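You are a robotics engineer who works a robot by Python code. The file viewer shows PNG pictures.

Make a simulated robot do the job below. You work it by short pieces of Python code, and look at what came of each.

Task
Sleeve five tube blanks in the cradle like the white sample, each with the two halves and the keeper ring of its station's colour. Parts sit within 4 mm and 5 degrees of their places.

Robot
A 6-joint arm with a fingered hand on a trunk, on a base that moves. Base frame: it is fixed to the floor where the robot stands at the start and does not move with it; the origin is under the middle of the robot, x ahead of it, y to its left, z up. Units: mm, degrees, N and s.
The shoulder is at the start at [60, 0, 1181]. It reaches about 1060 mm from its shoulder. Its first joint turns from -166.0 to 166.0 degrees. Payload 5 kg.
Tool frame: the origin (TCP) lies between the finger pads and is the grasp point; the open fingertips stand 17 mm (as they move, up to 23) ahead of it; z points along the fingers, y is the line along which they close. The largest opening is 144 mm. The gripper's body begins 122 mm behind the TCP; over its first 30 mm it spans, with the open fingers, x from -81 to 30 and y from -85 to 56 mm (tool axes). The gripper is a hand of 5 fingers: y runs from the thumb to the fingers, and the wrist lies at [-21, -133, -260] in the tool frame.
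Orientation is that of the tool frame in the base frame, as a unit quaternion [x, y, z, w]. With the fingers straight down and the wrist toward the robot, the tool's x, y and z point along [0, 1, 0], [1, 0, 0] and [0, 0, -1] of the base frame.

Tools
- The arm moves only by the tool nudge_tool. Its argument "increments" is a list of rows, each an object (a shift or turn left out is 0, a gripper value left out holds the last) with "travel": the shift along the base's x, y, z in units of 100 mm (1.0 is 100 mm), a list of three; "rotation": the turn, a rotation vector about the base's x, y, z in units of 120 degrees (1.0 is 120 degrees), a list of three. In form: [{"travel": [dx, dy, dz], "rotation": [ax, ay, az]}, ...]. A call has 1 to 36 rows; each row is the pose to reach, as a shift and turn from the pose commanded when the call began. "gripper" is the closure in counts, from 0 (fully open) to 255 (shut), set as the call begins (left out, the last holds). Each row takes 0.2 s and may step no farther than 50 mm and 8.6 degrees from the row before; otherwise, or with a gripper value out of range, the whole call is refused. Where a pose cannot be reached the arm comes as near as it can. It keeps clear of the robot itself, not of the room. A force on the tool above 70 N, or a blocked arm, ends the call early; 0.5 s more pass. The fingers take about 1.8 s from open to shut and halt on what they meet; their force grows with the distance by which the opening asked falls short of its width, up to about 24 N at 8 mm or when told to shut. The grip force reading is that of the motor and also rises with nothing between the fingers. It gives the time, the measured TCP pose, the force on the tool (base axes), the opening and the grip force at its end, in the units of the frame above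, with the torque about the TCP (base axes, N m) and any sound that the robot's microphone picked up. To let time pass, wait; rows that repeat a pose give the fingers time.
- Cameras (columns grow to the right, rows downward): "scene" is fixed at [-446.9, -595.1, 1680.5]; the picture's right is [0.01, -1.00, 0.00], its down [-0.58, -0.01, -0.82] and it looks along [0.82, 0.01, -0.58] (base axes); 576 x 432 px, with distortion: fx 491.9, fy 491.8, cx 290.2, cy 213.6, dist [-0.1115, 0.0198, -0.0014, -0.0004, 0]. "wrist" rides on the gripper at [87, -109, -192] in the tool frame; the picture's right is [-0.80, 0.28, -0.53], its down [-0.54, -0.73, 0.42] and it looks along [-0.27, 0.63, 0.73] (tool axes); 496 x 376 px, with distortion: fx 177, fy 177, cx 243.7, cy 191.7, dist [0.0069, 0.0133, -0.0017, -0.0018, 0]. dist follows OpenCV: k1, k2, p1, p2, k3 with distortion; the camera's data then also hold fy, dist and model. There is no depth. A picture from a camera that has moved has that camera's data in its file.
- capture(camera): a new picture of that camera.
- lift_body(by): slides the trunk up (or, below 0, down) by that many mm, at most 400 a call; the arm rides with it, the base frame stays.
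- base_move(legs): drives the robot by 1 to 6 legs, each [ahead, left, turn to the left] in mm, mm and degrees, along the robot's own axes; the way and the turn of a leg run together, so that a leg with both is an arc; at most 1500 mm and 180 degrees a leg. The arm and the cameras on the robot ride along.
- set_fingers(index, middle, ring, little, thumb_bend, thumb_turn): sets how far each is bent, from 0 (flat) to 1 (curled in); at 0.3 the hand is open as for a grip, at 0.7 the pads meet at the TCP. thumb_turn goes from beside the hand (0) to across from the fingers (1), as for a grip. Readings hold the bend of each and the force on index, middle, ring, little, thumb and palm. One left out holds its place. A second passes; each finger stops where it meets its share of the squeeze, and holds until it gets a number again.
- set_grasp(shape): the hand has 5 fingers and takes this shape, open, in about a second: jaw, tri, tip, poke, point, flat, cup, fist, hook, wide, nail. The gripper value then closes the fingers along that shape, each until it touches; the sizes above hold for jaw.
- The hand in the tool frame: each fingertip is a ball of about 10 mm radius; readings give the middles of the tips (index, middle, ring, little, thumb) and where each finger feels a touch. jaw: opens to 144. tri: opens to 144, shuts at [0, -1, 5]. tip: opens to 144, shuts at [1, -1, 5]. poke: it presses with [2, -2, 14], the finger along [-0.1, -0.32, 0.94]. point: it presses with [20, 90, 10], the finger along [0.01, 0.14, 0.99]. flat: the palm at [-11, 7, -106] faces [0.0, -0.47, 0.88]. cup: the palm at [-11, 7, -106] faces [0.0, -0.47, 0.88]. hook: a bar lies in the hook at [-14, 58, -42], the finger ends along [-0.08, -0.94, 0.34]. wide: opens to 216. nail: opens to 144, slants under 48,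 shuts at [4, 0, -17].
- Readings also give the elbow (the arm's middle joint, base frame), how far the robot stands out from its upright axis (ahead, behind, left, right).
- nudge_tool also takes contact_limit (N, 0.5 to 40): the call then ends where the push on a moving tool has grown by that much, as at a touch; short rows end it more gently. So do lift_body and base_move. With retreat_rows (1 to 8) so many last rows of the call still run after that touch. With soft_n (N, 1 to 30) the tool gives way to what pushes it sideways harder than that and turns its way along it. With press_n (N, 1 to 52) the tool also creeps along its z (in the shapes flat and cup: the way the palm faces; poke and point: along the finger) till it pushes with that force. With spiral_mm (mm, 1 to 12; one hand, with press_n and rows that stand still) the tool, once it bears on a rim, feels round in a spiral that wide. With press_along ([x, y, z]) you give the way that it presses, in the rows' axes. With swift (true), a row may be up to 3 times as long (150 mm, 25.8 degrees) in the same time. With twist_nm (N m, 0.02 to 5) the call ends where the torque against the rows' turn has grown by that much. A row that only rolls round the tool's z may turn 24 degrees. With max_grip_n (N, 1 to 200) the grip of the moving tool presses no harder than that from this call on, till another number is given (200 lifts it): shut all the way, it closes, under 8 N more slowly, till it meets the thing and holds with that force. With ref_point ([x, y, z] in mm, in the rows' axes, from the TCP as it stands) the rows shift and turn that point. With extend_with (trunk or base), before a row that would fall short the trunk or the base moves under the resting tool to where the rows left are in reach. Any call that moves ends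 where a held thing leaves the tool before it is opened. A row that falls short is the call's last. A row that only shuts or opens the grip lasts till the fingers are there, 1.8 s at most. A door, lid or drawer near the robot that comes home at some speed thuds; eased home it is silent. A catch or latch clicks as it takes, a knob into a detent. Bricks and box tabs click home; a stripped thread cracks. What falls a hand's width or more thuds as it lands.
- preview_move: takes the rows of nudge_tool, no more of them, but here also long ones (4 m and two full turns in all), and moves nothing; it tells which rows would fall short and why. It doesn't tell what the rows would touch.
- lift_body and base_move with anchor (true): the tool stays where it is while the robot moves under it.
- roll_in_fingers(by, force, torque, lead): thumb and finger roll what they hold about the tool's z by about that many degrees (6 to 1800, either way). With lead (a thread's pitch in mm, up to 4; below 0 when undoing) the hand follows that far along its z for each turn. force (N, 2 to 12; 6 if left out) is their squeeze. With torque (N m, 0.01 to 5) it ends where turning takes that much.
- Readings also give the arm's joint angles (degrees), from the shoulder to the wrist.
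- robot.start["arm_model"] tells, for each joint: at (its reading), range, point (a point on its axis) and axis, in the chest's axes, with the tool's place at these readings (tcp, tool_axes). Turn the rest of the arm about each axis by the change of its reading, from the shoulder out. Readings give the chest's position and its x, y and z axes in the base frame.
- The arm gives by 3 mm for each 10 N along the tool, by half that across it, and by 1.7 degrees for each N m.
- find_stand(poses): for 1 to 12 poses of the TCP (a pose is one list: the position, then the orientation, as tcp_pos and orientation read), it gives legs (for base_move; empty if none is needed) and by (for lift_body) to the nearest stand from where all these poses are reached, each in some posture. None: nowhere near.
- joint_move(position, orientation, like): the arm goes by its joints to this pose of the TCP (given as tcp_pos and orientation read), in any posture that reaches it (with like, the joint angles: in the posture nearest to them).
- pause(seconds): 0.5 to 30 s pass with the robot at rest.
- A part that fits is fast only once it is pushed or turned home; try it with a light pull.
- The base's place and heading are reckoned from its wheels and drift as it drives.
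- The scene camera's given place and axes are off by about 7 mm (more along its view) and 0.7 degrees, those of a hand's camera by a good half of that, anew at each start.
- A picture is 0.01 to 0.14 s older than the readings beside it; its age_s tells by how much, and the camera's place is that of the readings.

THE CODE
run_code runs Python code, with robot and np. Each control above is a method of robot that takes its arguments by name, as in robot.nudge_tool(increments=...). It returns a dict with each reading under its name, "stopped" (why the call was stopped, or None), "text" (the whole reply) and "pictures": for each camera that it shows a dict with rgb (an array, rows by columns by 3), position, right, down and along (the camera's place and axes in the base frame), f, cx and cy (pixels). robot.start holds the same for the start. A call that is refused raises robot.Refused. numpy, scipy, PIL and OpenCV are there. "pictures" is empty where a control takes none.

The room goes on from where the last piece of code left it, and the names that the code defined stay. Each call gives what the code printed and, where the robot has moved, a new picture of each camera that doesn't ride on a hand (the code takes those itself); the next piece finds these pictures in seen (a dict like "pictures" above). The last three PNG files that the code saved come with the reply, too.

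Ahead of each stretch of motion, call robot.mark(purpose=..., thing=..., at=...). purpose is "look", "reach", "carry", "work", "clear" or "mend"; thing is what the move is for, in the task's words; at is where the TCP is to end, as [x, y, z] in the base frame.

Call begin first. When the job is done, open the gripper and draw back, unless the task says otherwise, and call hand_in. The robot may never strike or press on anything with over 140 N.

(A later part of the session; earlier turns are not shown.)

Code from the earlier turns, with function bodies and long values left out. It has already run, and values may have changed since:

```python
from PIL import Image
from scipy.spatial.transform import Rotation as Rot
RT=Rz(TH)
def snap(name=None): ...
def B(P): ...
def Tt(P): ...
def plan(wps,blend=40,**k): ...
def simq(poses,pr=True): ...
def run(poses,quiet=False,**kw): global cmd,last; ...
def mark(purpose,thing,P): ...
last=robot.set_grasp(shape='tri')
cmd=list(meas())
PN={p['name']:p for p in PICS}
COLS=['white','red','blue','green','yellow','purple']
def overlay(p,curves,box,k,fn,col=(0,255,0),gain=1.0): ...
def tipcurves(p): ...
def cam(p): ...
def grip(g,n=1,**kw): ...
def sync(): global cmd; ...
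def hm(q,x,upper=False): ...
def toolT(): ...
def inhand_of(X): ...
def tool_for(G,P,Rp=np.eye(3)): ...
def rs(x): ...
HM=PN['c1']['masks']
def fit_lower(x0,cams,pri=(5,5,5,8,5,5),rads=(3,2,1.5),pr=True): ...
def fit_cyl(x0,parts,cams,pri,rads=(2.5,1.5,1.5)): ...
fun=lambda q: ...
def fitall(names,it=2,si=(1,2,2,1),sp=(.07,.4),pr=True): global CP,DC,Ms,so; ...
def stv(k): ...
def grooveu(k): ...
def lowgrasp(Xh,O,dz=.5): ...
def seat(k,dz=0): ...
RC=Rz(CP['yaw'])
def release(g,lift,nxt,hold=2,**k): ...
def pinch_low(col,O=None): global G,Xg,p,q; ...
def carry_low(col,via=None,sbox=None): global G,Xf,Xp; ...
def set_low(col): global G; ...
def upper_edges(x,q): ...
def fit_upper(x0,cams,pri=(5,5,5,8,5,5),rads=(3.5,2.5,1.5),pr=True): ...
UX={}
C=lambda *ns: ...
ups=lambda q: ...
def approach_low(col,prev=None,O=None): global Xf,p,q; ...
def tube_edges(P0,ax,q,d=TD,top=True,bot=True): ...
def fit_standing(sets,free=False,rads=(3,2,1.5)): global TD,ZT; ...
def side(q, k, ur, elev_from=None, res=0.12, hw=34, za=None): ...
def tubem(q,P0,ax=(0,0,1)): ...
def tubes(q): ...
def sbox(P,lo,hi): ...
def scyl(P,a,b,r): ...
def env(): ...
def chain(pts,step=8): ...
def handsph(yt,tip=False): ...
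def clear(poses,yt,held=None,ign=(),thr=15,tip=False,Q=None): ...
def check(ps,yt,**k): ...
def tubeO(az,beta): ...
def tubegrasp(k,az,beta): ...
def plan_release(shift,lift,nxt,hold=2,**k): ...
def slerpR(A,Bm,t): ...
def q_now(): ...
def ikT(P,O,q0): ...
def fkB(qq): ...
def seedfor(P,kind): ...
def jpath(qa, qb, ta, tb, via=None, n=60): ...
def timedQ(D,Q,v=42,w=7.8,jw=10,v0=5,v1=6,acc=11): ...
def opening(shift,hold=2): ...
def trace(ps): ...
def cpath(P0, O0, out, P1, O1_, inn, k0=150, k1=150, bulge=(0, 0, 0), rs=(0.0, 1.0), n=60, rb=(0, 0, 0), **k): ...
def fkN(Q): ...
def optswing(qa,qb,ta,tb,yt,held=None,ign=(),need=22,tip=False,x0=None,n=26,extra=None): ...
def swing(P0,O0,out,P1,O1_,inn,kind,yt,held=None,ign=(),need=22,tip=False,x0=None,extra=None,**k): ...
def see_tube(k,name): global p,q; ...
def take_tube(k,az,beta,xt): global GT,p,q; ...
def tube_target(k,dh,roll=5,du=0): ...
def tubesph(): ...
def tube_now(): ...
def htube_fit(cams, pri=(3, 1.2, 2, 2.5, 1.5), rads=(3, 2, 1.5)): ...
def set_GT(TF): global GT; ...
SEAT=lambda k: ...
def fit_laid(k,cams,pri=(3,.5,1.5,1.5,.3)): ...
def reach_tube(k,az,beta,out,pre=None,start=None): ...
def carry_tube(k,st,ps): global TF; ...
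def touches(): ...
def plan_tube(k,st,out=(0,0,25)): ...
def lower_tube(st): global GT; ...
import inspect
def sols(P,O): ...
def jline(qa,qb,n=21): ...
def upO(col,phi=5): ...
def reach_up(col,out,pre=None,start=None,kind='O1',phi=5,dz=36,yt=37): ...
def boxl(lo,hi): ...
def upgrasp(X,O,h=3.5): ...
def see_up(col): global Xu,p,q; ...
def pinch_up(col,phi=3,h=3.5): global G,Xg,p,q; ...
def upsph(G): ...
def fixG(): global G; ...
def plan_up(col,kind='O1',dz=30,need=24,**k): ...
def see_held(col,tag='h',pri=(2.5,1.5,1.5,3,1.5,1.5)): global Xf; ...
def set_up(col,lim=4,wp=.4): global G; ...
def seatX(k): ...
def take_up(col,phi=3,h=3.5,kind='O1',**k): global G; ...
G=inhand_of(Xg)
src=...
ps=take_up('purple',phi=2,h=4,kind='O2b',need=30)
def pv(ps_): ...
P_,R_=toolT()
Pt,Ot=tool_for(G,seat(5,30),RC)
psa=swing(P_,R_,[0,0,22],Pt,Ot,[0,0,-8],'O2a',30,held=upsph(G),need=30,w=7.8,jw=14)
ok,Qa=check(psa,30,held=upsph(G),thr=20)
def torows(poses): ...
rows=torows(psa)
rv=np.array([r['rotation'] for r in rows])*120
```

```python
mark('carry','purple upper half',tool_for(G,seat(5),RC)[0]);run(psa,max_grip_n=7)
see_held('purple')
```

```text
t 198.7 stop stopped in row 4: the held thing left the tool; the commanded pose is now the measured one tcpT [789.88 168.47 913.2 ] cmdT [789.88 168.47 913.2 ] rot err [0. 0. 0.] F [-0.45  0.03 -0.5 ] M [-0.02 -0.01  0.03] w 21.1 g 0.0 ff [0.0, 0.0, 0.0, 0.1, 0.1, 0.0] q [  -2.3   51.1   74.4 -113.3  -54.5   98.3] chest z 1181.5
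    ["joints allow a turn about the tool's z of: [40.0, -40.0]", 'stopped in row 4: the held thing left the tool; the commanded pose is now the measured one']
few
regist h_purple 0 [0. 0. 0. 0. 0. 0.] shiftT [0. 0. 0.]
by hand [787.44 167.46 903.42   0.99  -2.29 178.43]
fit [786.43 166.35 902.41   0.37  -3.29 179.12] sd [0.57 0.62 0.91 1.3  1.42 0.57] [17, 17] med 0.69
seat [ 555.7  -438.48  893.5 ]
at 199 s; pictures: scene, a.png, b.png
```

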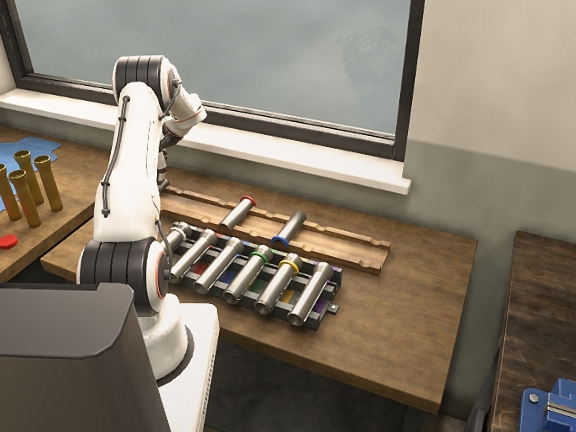

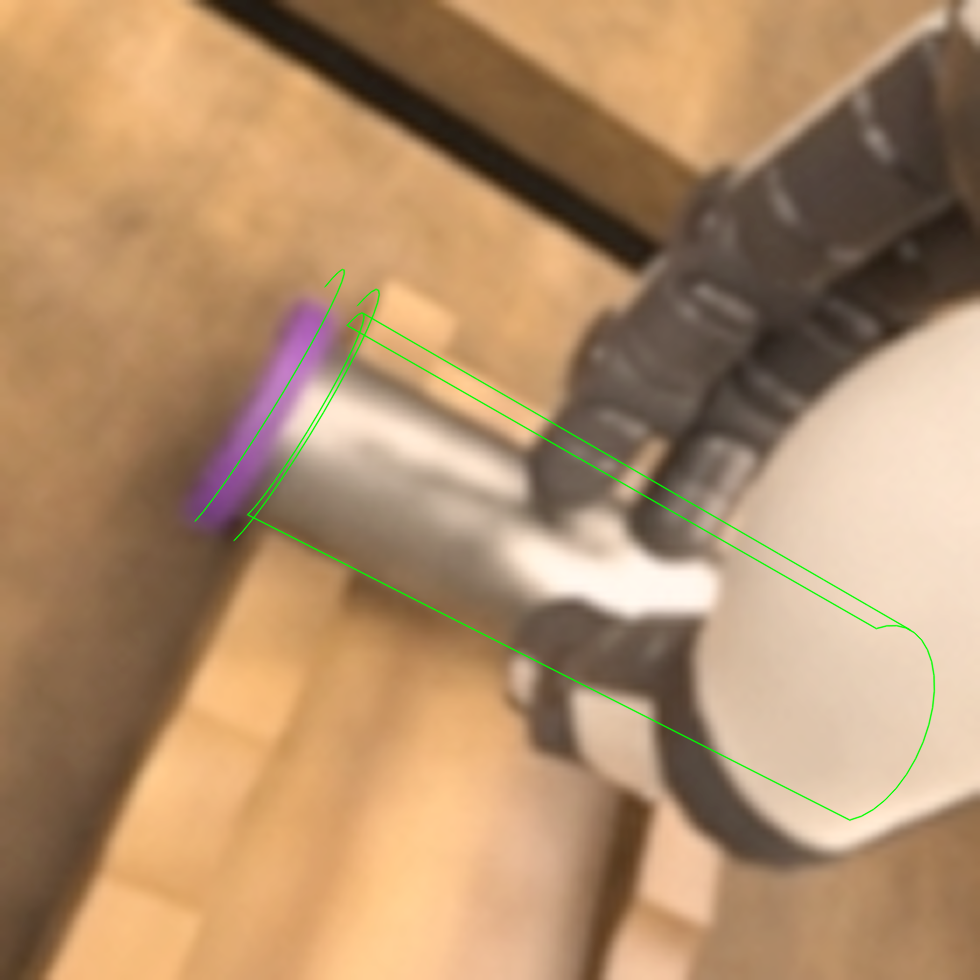

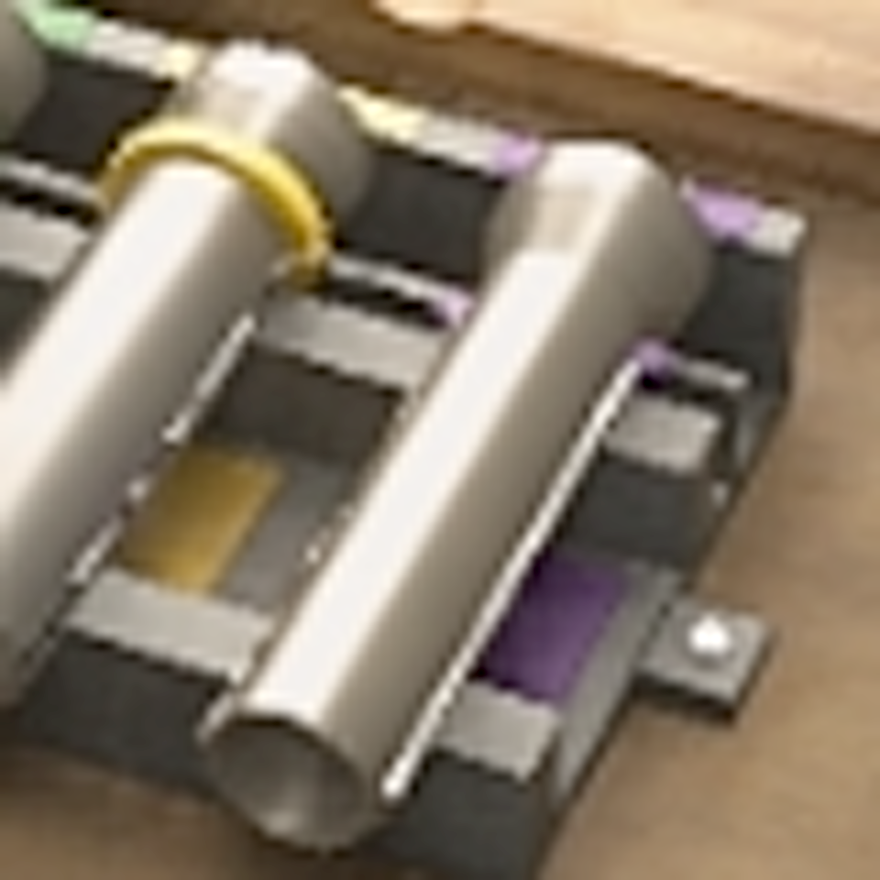

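```python
col='purple'
p=snap('u2_purple');PN['u2_purple']=p;p['masks']=HM;q=cam(p)
X0=np.array([786.5,181.5,870.5,0,0,180.3])
Xu=fit_upper(X0,[q],pri=(4,4,.7,.3,.3,3),rads=(5,3.5,2.5,1.5))
overlay(q,hm(q,Xu,True)+tipcurves(q),(150,150,290,290),7,'a.png',gain=1.2)
print(toolT(),last['fingertips'])
```

```text
fit [789.1  176.07 870.59  -0.01  -0.02 173.52] sd [0.38 0.54 0.68 0.3  0.3  0.6 ] [22] med 0.84
(array([789.88, 168.47, 913.2 ]), array([[-1.  ,  0.05, -0.01],
       [ 0.05,  1.  ,  0.06],
       [ 0.01,  0.06, -1.  ]])) [[11.7, 19.2, 6.1], [-12.6, 21.3, 6.0], [-35.2, -9.5, -78.7], [-50.8, -11.9, -87.5], [0.2, -22.7, 5.6]]
at 199 s; pictures: a.png
```

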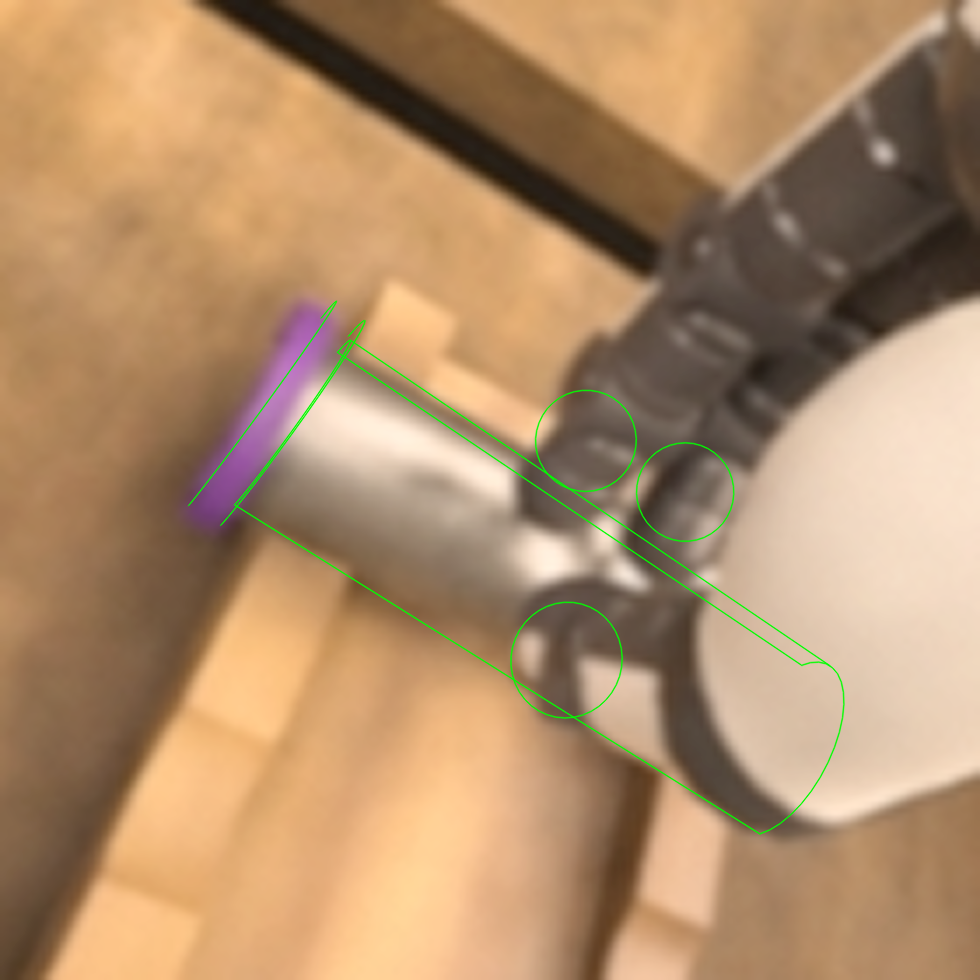

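```python
Xo=np.array([786.3,181.3,870.5,0,0,180.3])
overlay(q,hm(q,Xo,True),(165,180,255,260),11,'a.png',gain=1.1)
q0=cam(PN['u_purple'])
overlay(q0,hm(q0,Xo,True),(165,185,255,265),11,'b.png',gain=1.1)
```

```text
at 199 s; pictures: a.png, b.png
```

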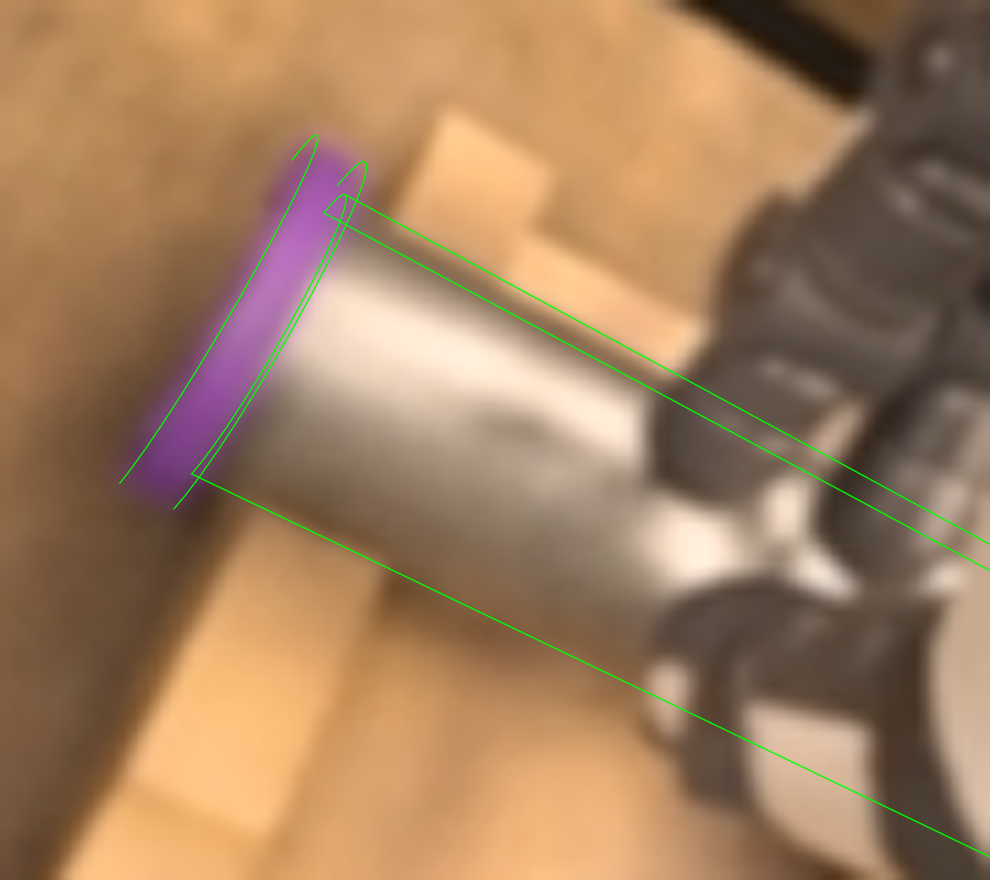

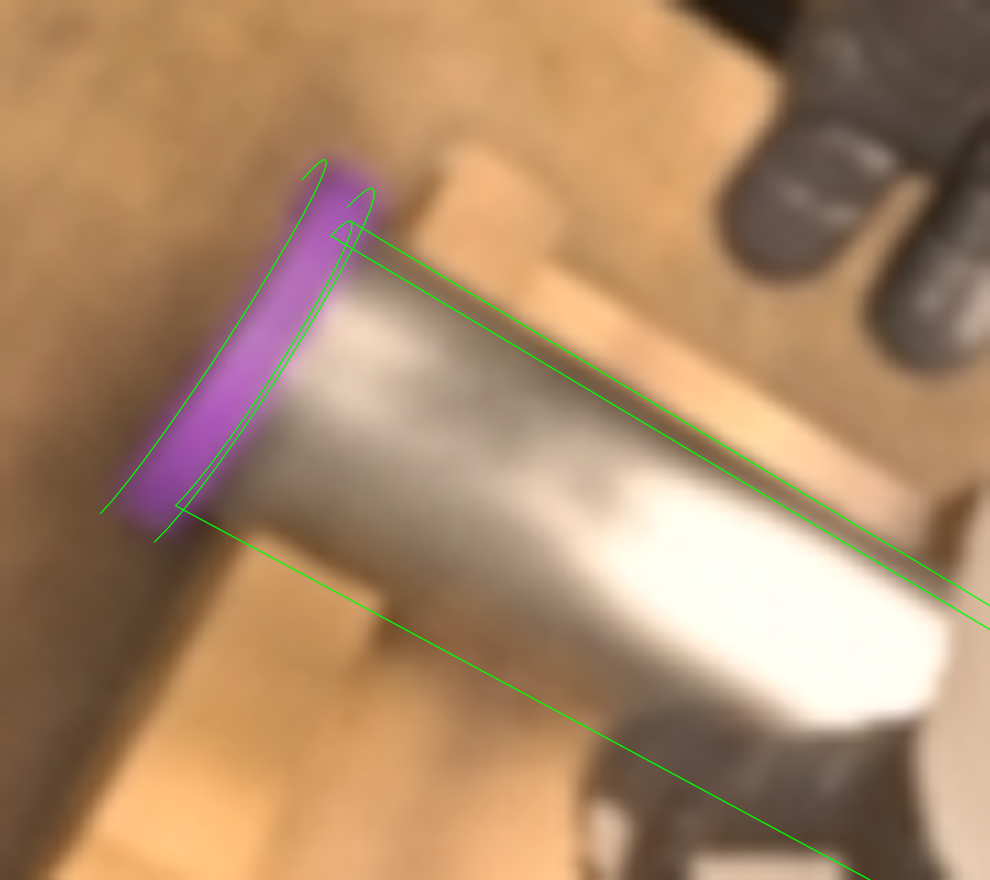

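```python
Xu=np.array([786.3,180.,870.3,0,0,181.2]);UX['purple']=Xu.copy()
O=upO('purple',-2);Pg=upgrasp(Xu,O,1.7);sync();P_,R_=toolT()
mark('mend','purple upper half',Pg)
ps=plan([(np.r_[Pg[:2],P_[2]-1],O)],v=5,w=2,v0=4,v1=4)
n1=len(ps);print(n1)
run(ps,gripper=160)
print(last['fingertips'])
p=snap('u3_purple');PN['u3_purple']=p;p['masks']=HM;q=cam(p)
Xu=fit_upper(Xu,[q],pri=(2,2,.7,.3,.3,1.5))
overlay(q,hm(q,Xu,True)+tipcurves(q),(150,150,290,290),7,'a.png',gain=1.2)
```

```text
4
t 200.5 stop None tcpT [786.81 179.89 912.6 ] cmdT [786.28 180.97 912.2 ] rot err [-0.18 -0.2   0.07] F [-0.15  0.59  0.7 ] M [-0.01 -0.02  0.01] w 52.8 g 0.1 ff [0.1, 0.0, 0.0, 0.0, 0.0, 0.0] q [  -5.2   53.3   68.3 -122.5  -57.2  106.6] chest z 1181.4
    ["joints allow a turn about the tool's z of: [40.0, -30.0]"]
[[13.2, 37.1, 5.8], [-13.2, 37.4, 5.9], [-35.2, -9.5, -78.7], [-50.8, -11.9, -87.5], [-0.7, -37.8, 4.9]]
fit [785.98 179.57 869.95  -0.02   0.03 180.17] sd [0.25 0.44 0.67 0.3  0.3  0.41] [25] med 0.35
at 200 s; pictures: scene, a.png
```

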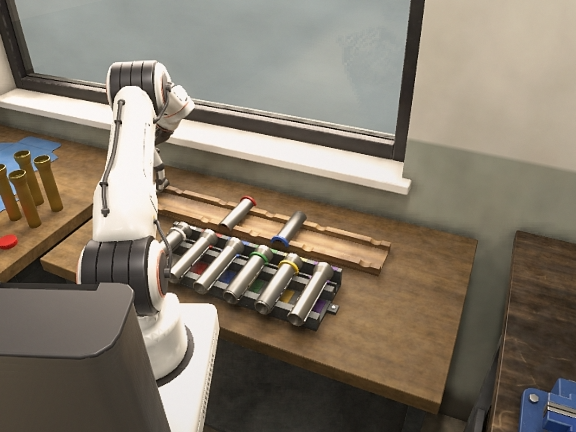

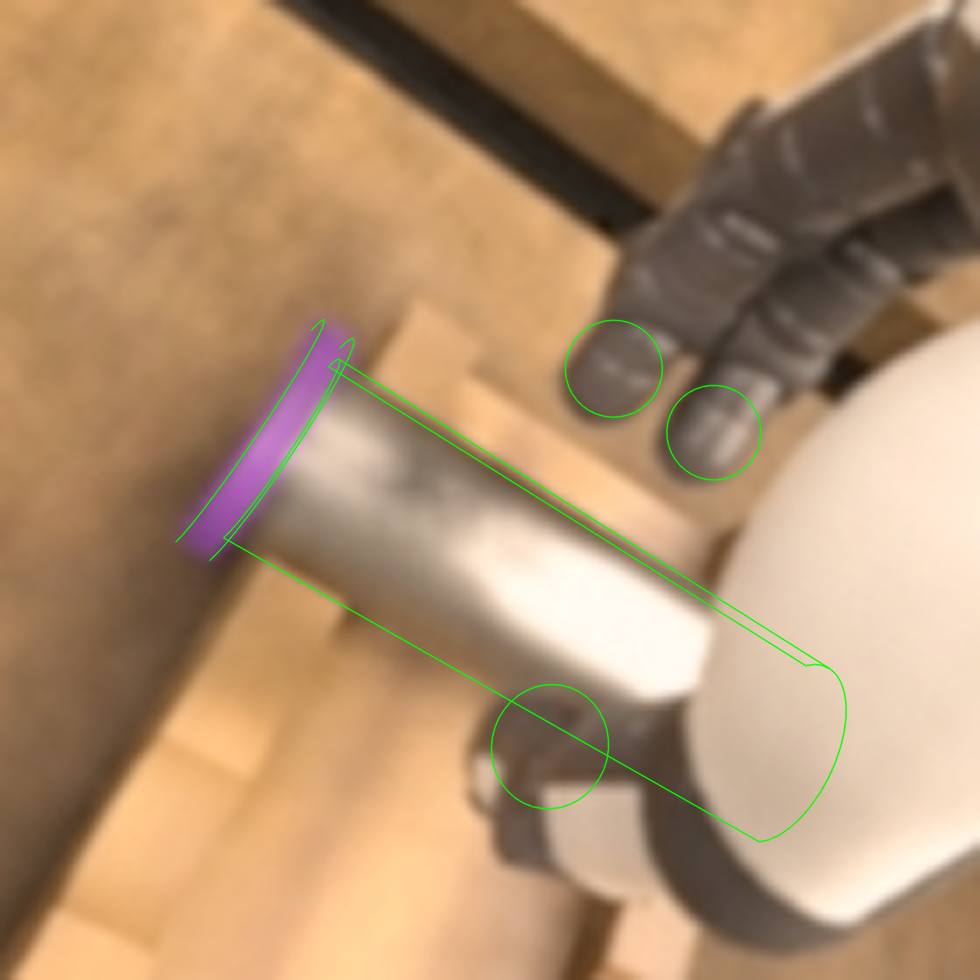

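```python
def tilt():
    t=touches();f=np.array(last['fingertips'])
    d=[t[i][2]-f[i,2] for i in(0,1,4)];print('touch-tip dz',np.round(d,1));return ((d[0]+d[1])/2+d[2])/2
ok=pinch_up('purple',-2,2.2)
if ok: print(tilt())
```

```text
t 202.3 stop None tcpT [784.68 181.04 877.  ] cmdT [785.98 180.54 877.02] rot err [0.2  0.22 0.17] F [-0.31 -0.79  0.8 ] M [-0.01 -0.03 -0.01] w 52.8 g 0.0 ff [0.0, 0.6, 0.0, 0.1, 0.0, 0.0] q [  -5.2   56.3   68.6 -120.9  -54.   103.3] chest z 1181.5
    ['touch: [-, [-18.6, 34.1, 16.6], -, -, -]', "joints allow a turn about the tool's z of: [40.0, -30.0]"]
t 203.6 stop None tcpT [784.25 181.29 875.4 ] cmdT [785.98 180.54 877.02] rot err [0.2  0.22 0.17] F [-0.18 -0.08 -0.8 ] M [ 0.01  0.01 -0.01] w 36.6 g 5.2 ff [1.6, 0.8, 0.0, 0.0, 1.6, 0.0] q [  -5.1   56.3   68.7 -120.8  -54.   103.2] chest z 1181.4
    ['mean force: [0.1, 0.05, 0.69]', 'touch: [[12.9, 26.7, 3.7], [-11.7, 25.2, -3.9], -, -, [1.0, -17.0, 2.0]]', "joints allow a turn about the tool's z of: [40.0, -30.0]"]
[[12.9, 27.7, 4.5], [-13.5, 26.7, 4.8], [-35.5, -10.3, -82.0], [-51.2, -11.4, -90.8], [0.8, -25.8, 4.0]]
fit [787.29 182.63 870.9   -0.01   0.03 179.55] sd [0.28 0.54 0.9  0.3  0.3  0.52] [20] med 0.37
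G [-3.07  1.47  4.44]
touch-tip dz [-0.8 -8.7 -2. ]
-3.375
at 204 s; pictures: scene, a.png
```

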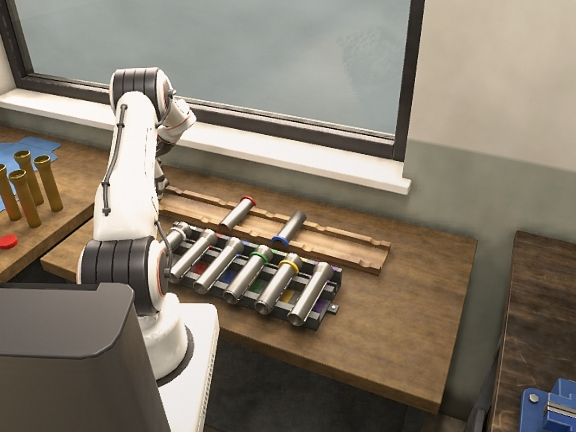

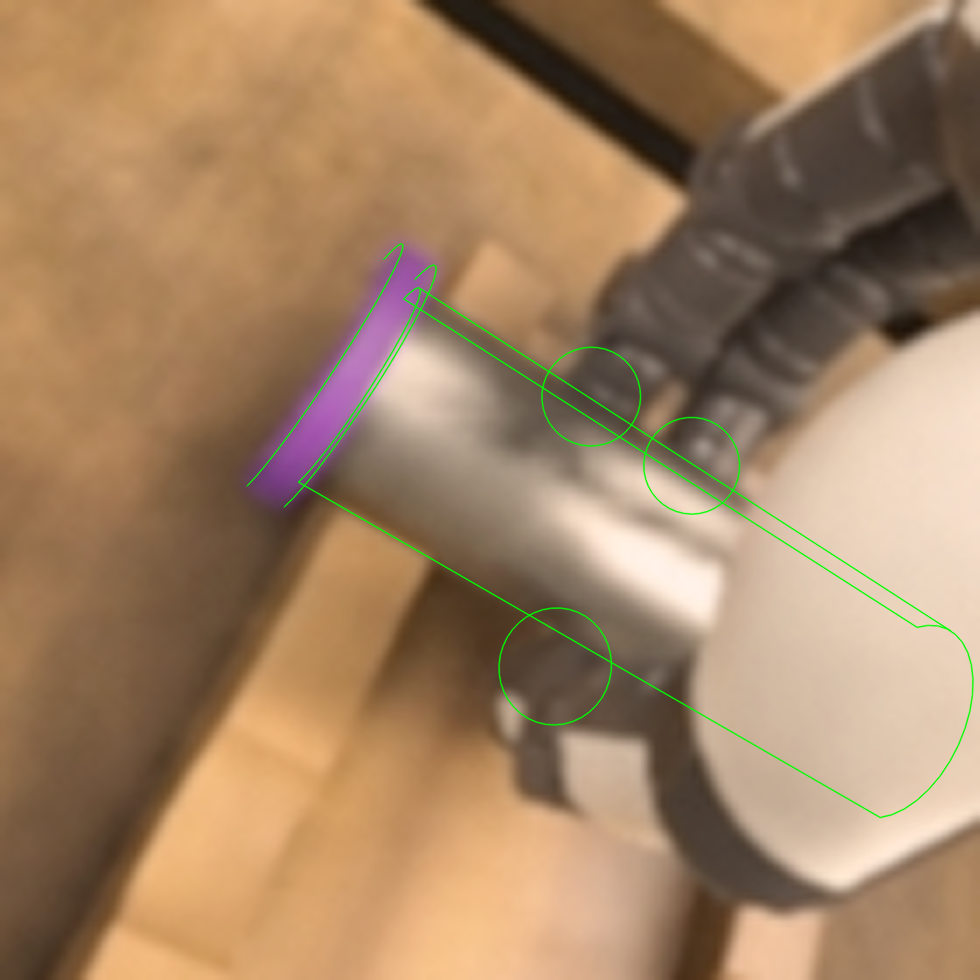

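```python
p=snap('u4_purple');PN['u4_purple']=p;p['masks']=HM;q=cam(p)
overlay(q,hm(q,Xu,True)+tipcurves(q),(170,170,280,280),9,'a.png',gain=1.15)
```

```text
at 204 s; pictures: a.png
```

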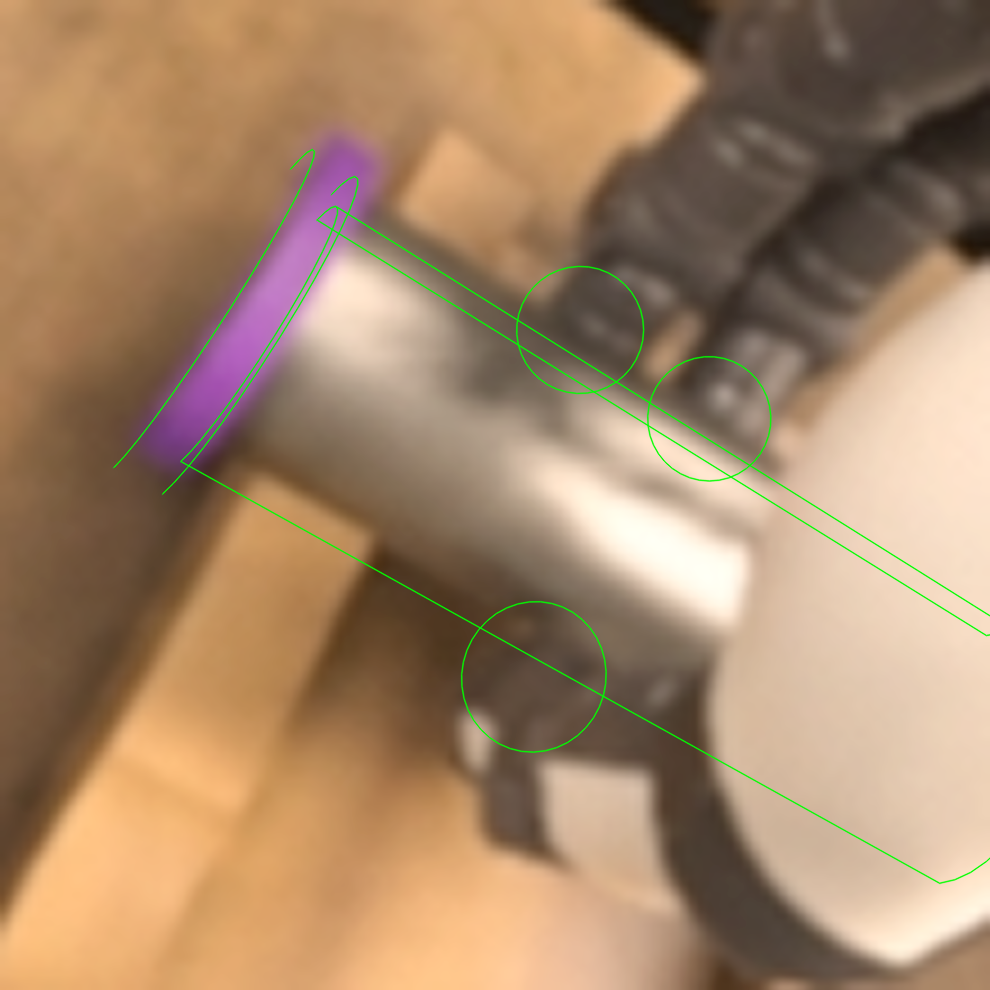

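```python
UX['purple']=np.array([786.3,181.5,870.3,0,0,180.])
O=upO('purple',2);sync();P_,R_=toolT()
Pg=np.array([785.8,182.3,P_[2]+4.])
mark('mend','purple upper half',Pg)
ps=[(cmd[0].copy(),cmd[1].copy())]*1+[(B(P_+(Pg-P_)*s_),RT@slerpR(R_,O,s_)) for s_ in(.5,1.)]
run(ps,gripper=160)
p=snap('u5_purple');PN['u5_purple']=p;p['masks']=HM;q=cam(p)
Xu=fit_upper(UX['purple'],[q],pri=(2,2,.7,.3,.3,1.5))
overlay(q,hm(q,Xu,True)+tipcurves(q),(170,170,280,280),9,'a.png',gain=1.15)
print(last['fingertips'],inhand_of(Xu)[0])
```

```text
t 205.6 stop None tcpT [787.53 182.27 880.7 ] cmdT [785.8 182.3 879.4] rot err [ 0.09  0.08 -0.24] F [0.45 0.74 0.5 ] M [ 0.01 -0.01 -0.01] w 55.1 g 0.1 ff [0.0, 0.1, 0.0, 0.0, 0.0, 0.0] q [  -3.9   55.5   70.9 -114.7  -53.5   97.2] chest z 1181.4
    ["joints allow a turn about the tool's z of: [40.0, -40.0]"]
fit [785.79 182.58 870.01  -0.04   0.03 179.46] sd [0.26 0.45 0.67 0.3  0.3  0.46] [22] med 0.39
[[12.6, 37.8, 4.9], [-12.2, 36.7, 5.1], [-35.1, -9.9, -78.7], [-51.9, -11.9, -87.5], [0.4, -37.2, 3.5]] [ 1.72 -0.08 10.7 ]
at 206 s; pictures: scene, a.png
```

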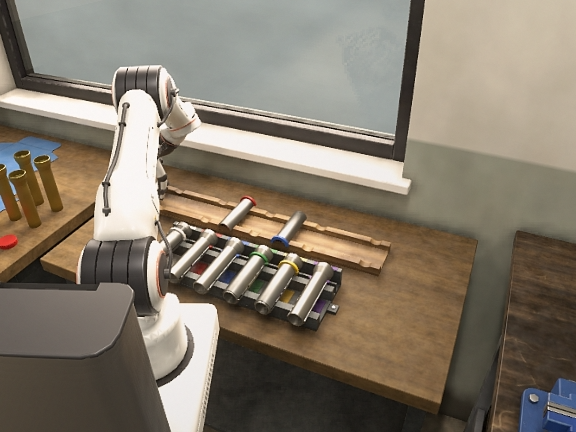

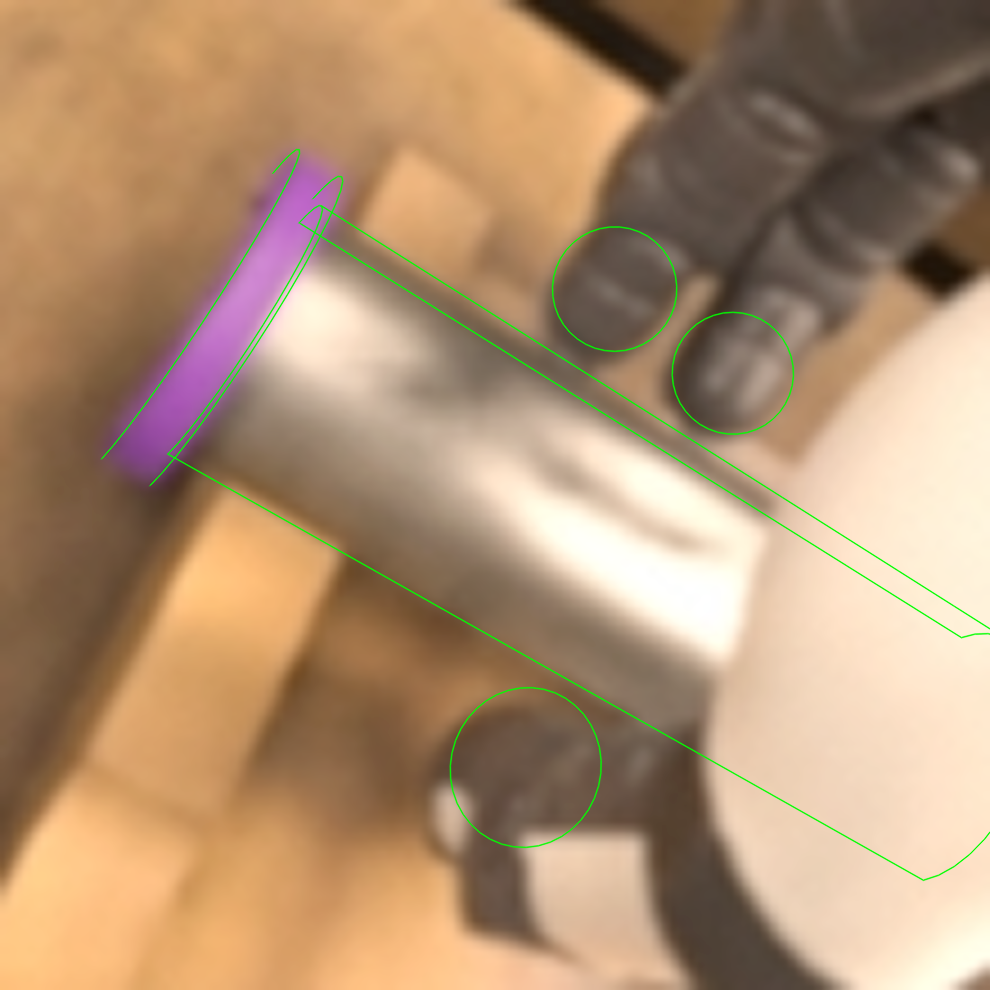

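```python
run([(cmd[0]+[0,0,-1.3],cmd[1].copy())],gripper=255,max_grip_n=6,quiet=True)
grip(255,max_grip_n=6);print(last['fingertips']);print(tilt())
p=snap('gu2_purple');PN['gu2_purple']=p;p['masks']=HM;q=cam(p)
Xg=fit_upper(Xu+[0,0,1.5,0,0,0],[q],pri=(2,1.5,1,.3,.3,1.5));G=inhand_of(Xg);print('G',G[0])
overlay(q,hm(q,Xg,True)+tipcurves(q),(170,170,280,280),9,'a.png',gain=1.15)
```

```text
t 207.1 stop None tcpT [787.74 182.79 879.6 ] cmdT [785.8 182.3 878.1] rot err [ 0.09  0.08 -0.24] F [ 0.59 -1.38  0.3 ] M [ 0.03 -0.01  0.02] w 39.1 g 6.1 ff [1.3, 2.7, 0.1, 0.1, 4.6, 0.1] q [  -3.9   55.7   70.8 -114.7  -53.5   97.2] chest z 1181.4
    ['mean force: [-0.05, 0.13, 0.58]', 'touch: [[12.4, 20.7, 4.2], [-11.9, 20.0, 5.2], -, -, [-0.4, -21.0, 4.8]]', "joints allow a turn about the tool's z of: [40.0, -40.0]"]
[[13.6, 30.4, 5.5], [-11.9, 29.3, 5.3], [-34.4, -10.4, -81.8], [-51.7, -10.6, -90.5], [0.1, -30.2, 4.7]]
touch-tip dz [-1.3 -0.1  0.1]
-0.30000000000000004
fit [785.71 180.52 870.29  -0.09   0.06 179.46] sd [0.28 0.59 0.91 0.3  0.3  0.56] [20] med 0.31
G [ 2.   -2.62  9.22]
at 207 s; pictures: scene, a.png
```

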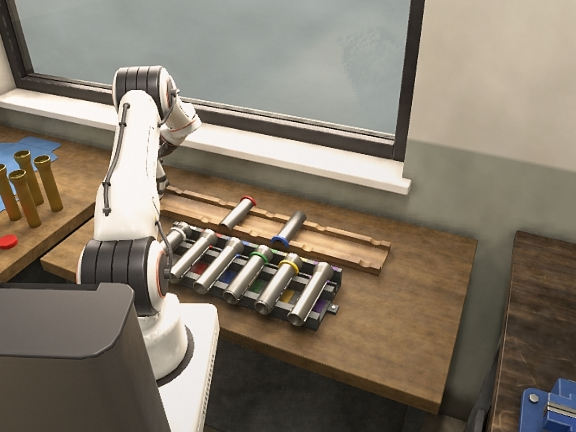

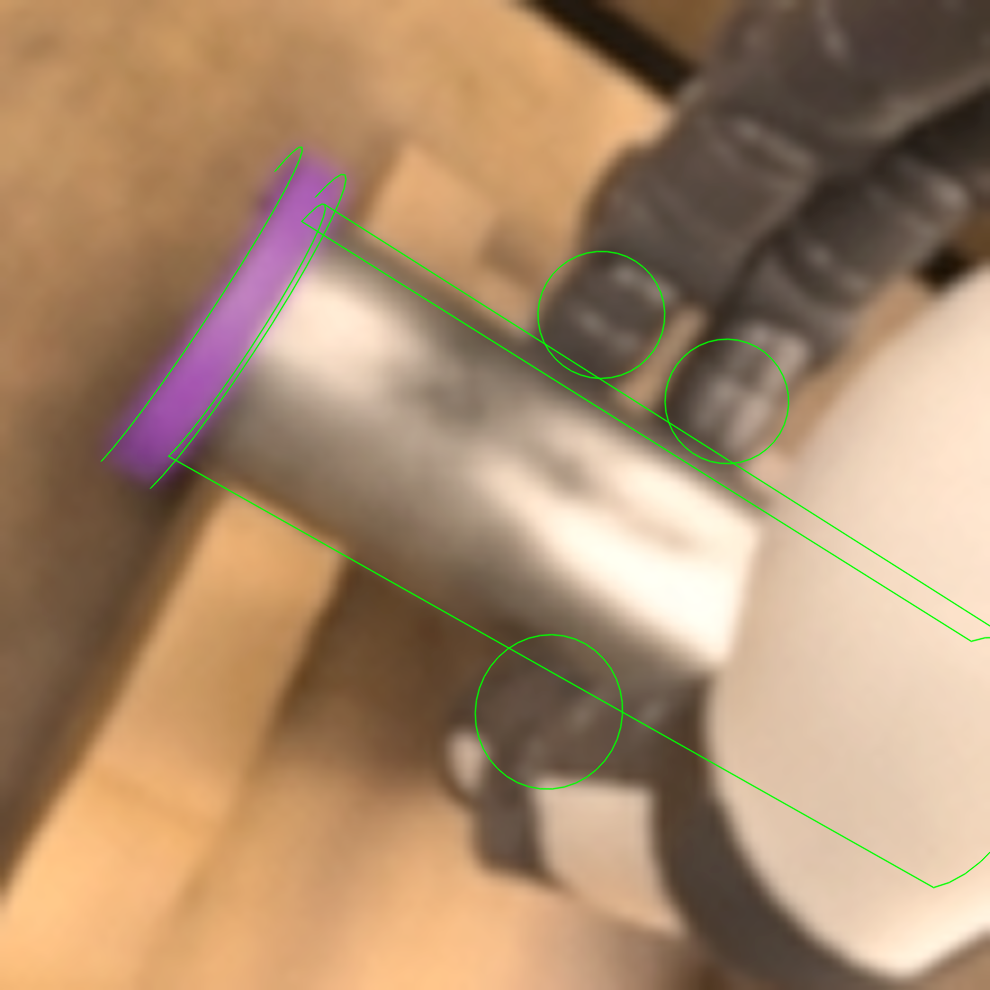

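```python
G=(np.array([G[0][0],G[0][1],7.5]),G[1]);fixG();print(G[0])
def plan_up(col,kind='O1',dz=30,need=24,**k):
    st=COLS.index(col);UX.pop(col,None);sync();P_,R_=toolT();Pt,Ot=tool_for(G,seat(st,dz),RC)
    ps=[(B(P_+[0,0,d]),cmd[1].copy()) for d in(.7,4.)]+swing(P_+[0,0,4],R_,[0,0,20],Pt,Ot,[0,0,-8],kind,30,held=upsph(G),need=need,**{'w':7,**k})
    ok,_=check(ps,30,held=upsph(G),thr=20);trace(ps);assert ok;return ps
ps=plan_up('purple','O2a',need=30,w=7.7,jw=14)
t=pv(ps);print(t,len(ps))
rv=np.array([r['rotation'] for r in torows(ps)])*120;mx=np.linalg.norm(np.diff(rv,axis=0),axis=1).max();print(mx)
if t.startswith('every') and len(ps)<=36 and mx<8.55:
    mark('carry','purple upper half',tool_for(G,seat(5),RC)[0]);run(ps,max_grip_n=10)
    if not last['stopped']: print(tilt());see_held('purple')
```

```text
[ 2.   -0.79  7.5 ]
rows 33 ok True min [  -4.    3.   71. -115.  -55.  -31.] max [ 29.  55. 144. 133. -35.  99.] maxstep [ 4.  3.  7. 12.  3.  7.]
   {('index', 'table'): (17.0, 0), ('index', 'railF'): (14.1, 0), ('middle', 'table'): (16.9, 0), ('middle', 'railR'): (19.3, 0), ('thumb', 'table'): (12.3, 0), ('held', 'railF'): (-2.1, 0), ('held', 'railR'): (-2.0, 0), ('thumb', 'tube5'): (13.4, 32), ('held', 'tube5'): (8.5, 32), ('index', 'tube5'): (16.9, 32), ('middle', 'tube5'): (16.9, 32), ('thumb', 'low5'): (19.3, 32)}
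[[788, 183, 880], [788, 183, 884], [788, 183, 892], [788, 178, 909], [790, 157, 917], [790, 134, 924], [791, 114, 930], [791, 95, 936], [790, 76, 941], [790, 57, 945], [789, 38, 948], [787, 18, 951], [785, -2, 953], [782, -23, 955], [779, -43, 957], [776, -65, 960], [772, -86, 962], [768, -109, 965], [764, -132, 968], [759, -156, 972], [754, -181, 976], [747, -208, 979], [737, -236, 982], [724, -265, 984], [707, -295, 984], [685, -325, 982], [658, -355, 978], [628, -383, 972], [600, -405, 965], [577, -422, 958], [561, -434, 950], [554, -439, 938], [554, -439, 931]]
every row is in reach 33
8.717508526828569
at 207 s; pictures: scene
```

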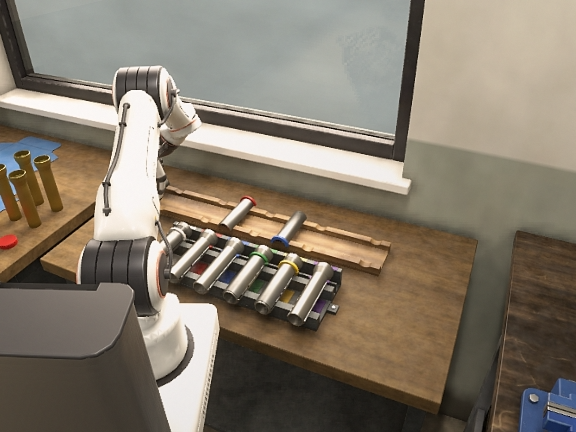

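```python
def okrows(ps):
    t=pv(ps);rv=np.array([r['rotation'] for r in torows(ps[:36])])*120;mx=np.linalg.norm(np.diff(rv,axis=0),axis=1).max();print(t,len(ps),mx)
    return t.startswith('every') and len(ps)<=36 and mx<8.58
ps=plan_up('purple','O2a',need=30,w=7.35,jw=14)
if okrows(ps):
    mark('carry','purple upper half',tool_for(G,seat(5),RC)[0]);run(ps,max_grip_n=10)
    if not last['stopped']: print(tilt());see_held('purple')
```

```text
rows 34 ok True min [  -4.    3.   71. -115.  -55.  -31.] max [ 29.  55. 144. 133. -35.  99.] maxstep [ 4.  3.  7. 11.  3.  7.]
   {('index', 'table'): (17.0, 0), ('index', 'railF'): (14.1, 0), ('middle', 'table'): (16.9, 0), ('middle', 'railR'): (19.3, 0), ('thumb', 'table'): (12.3, 0), ('held', 'railF'): (-2.1, 0), ('held', 'railR'): (-2.0, 0), ('thumb', 'tube5'): (13.4, 33), ('held', 'tube5'): (8.5, 33), ('index', 'tube5'): (16.9, 33), ('middle', 'tube5'): (16.9, 33), ('thumb', 'low5'): (19.3, 33)}
[[788, 183, 880], [788, 183, 884], [788, 183, 892], [788, 178, 909], [790, 158, 917], [790, 136, 923], [791, 116, 929], [791, 98, 935], [790, 80, 940], [790, 61, 944], [789, 43, 947], [788, 24, 950], [786, 5, 953], [784, -14, 955], [781, -34, 957], [777, -54, 958], [774, -74, 961], [770, -95, 963], [767, -117, 966], [763, -139, 970], [758, -163, 973], [752, -187, 977], [745, -213, 980], [735, -240, 983], [723, -268, 984], [706, -297, 984], [684, -326, 982], [658, -355, 978], [629, -382, 972], [600, -405, 965], [577, -422, 958], [561, -434, 950], [554, -439, 938], [554, -439, 931]]
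every row is in reach 34 8.668709504215823
at 207 s; pictures: scene
```

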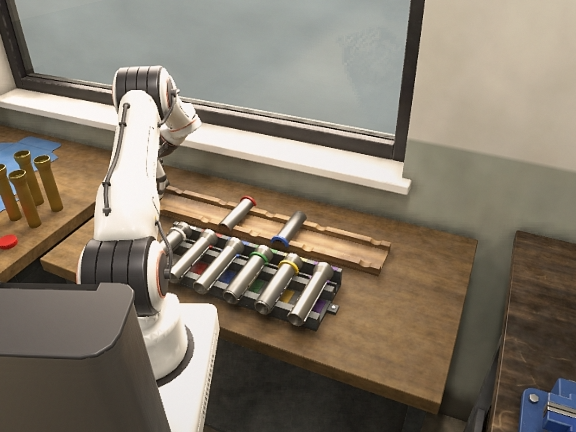

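```python
mark('carry','purple upper half',tool_for(G,seat(5),RC)[0])
try:
    run(ps,max_grip_n=10)
    if not last['stopped']: print(tilt());see_held('purple')
except robot.Refused as e: print('refused',e)
```

```text
t 215.1 stop None tcpT [ 553.07 -440.57  930.  ] cmdT [ 553.68 -439.    931.02] rot err [-0.23  0.24  0.16] F [ 0.6  -0.39 -1.5 ] M [ 0.01 -0.01  0.03] w 36.9 g 10.0 ff [3.7, 5.0, 0.0, 0.0, 8.9, 0.1] q [ 28.5   7.6 143.6 130.9 -52.5 -29. ] chest z 1181.7
    ['touch: [[12.4, 21.7, 5.9], [-11.5, 20.6, 6.2], -, -, [1.1, -21.3, 4.3]]', "joints allow a turn about the tool's z of: [40.0, 0.0]"]
touch-tip dz [0.6 1.3 0.3]
0.625
regist h_purple 88 [-0.09  0.03  0.    0.16  0.09 -1.18] shiftT [0.15 0.79 0.88]
by hand [ 555.05 -440.08  922.47   -0.23    0.24    0.04]
fit [ 553.43 -439.39  920.46    3.54    0.46   -0.03] sd [0.28 0.29 0.41 1.85 0.44 0.28] [21, 34] med 0.61
seat [ 555.7  -438.48  893.5 ]
at 215 s; pictures: scene, a.png, b.png
```

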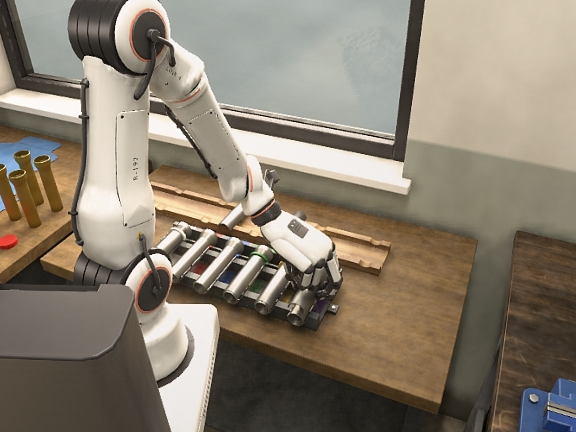

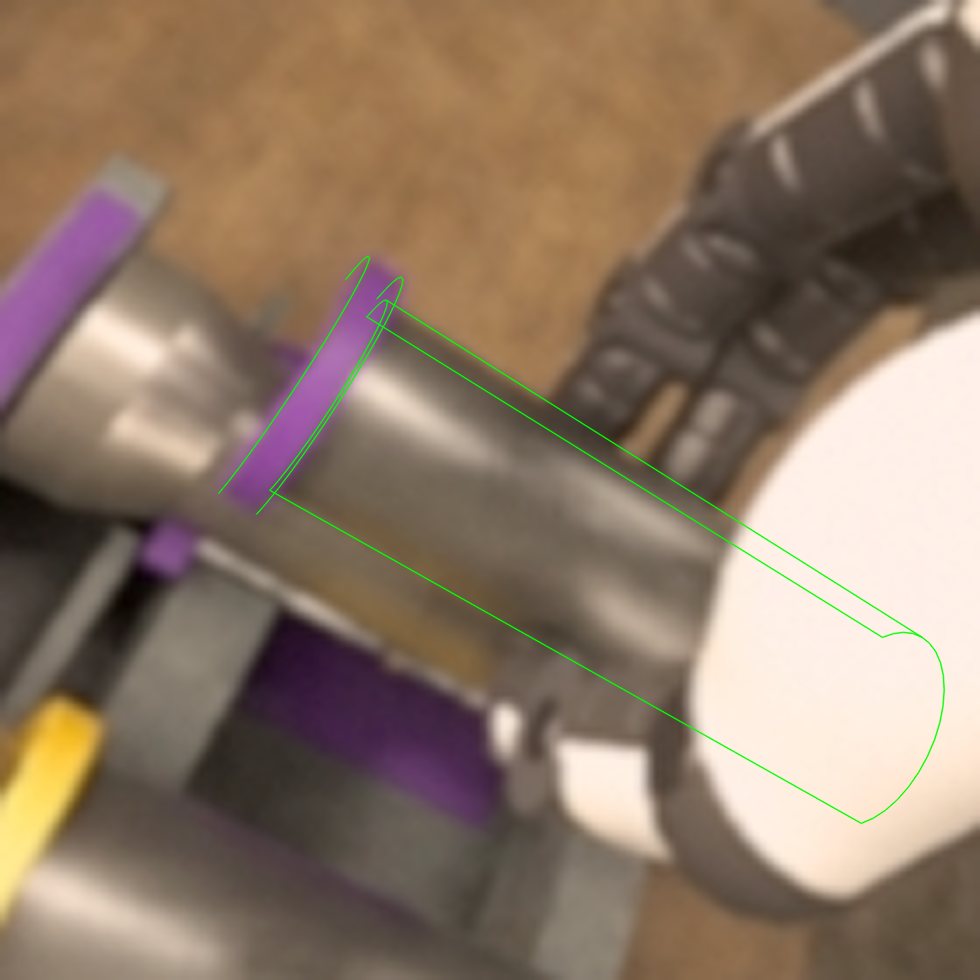

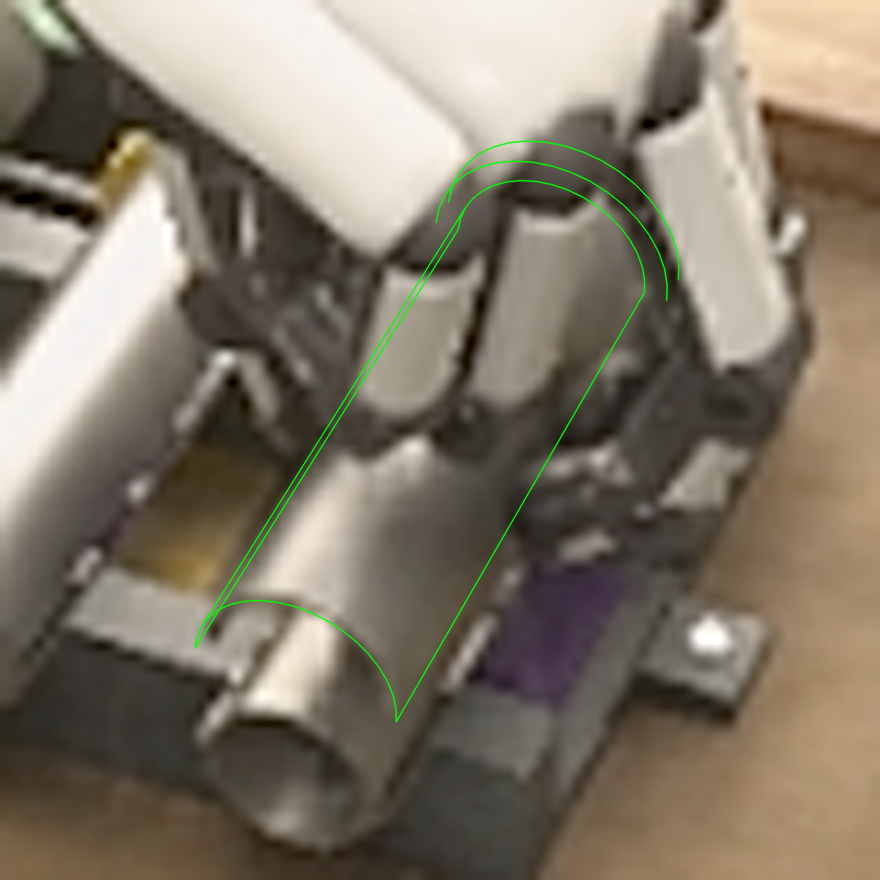

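```python
ims=[side(q,5,(590,665),res=.14,za=921.5),side(q,5,(590,665),res=.14)]
ims2=[side(q,4,(590,665),res=.14),side(q,3,(590,665),res=.14)]
Image.fromarray((np.clip(np.concatenate([np.concatenate(ims,1),np.concatenate(ims2,1)],0)*1.35,0,255)).astype(np.uint8)).save('a.png');print(grooveu(5),Tt(q['position']))
```

```text
618.9032215924535 [ 637.67 -322.41 1120.49]
at 215 s; pictures: a.png
```

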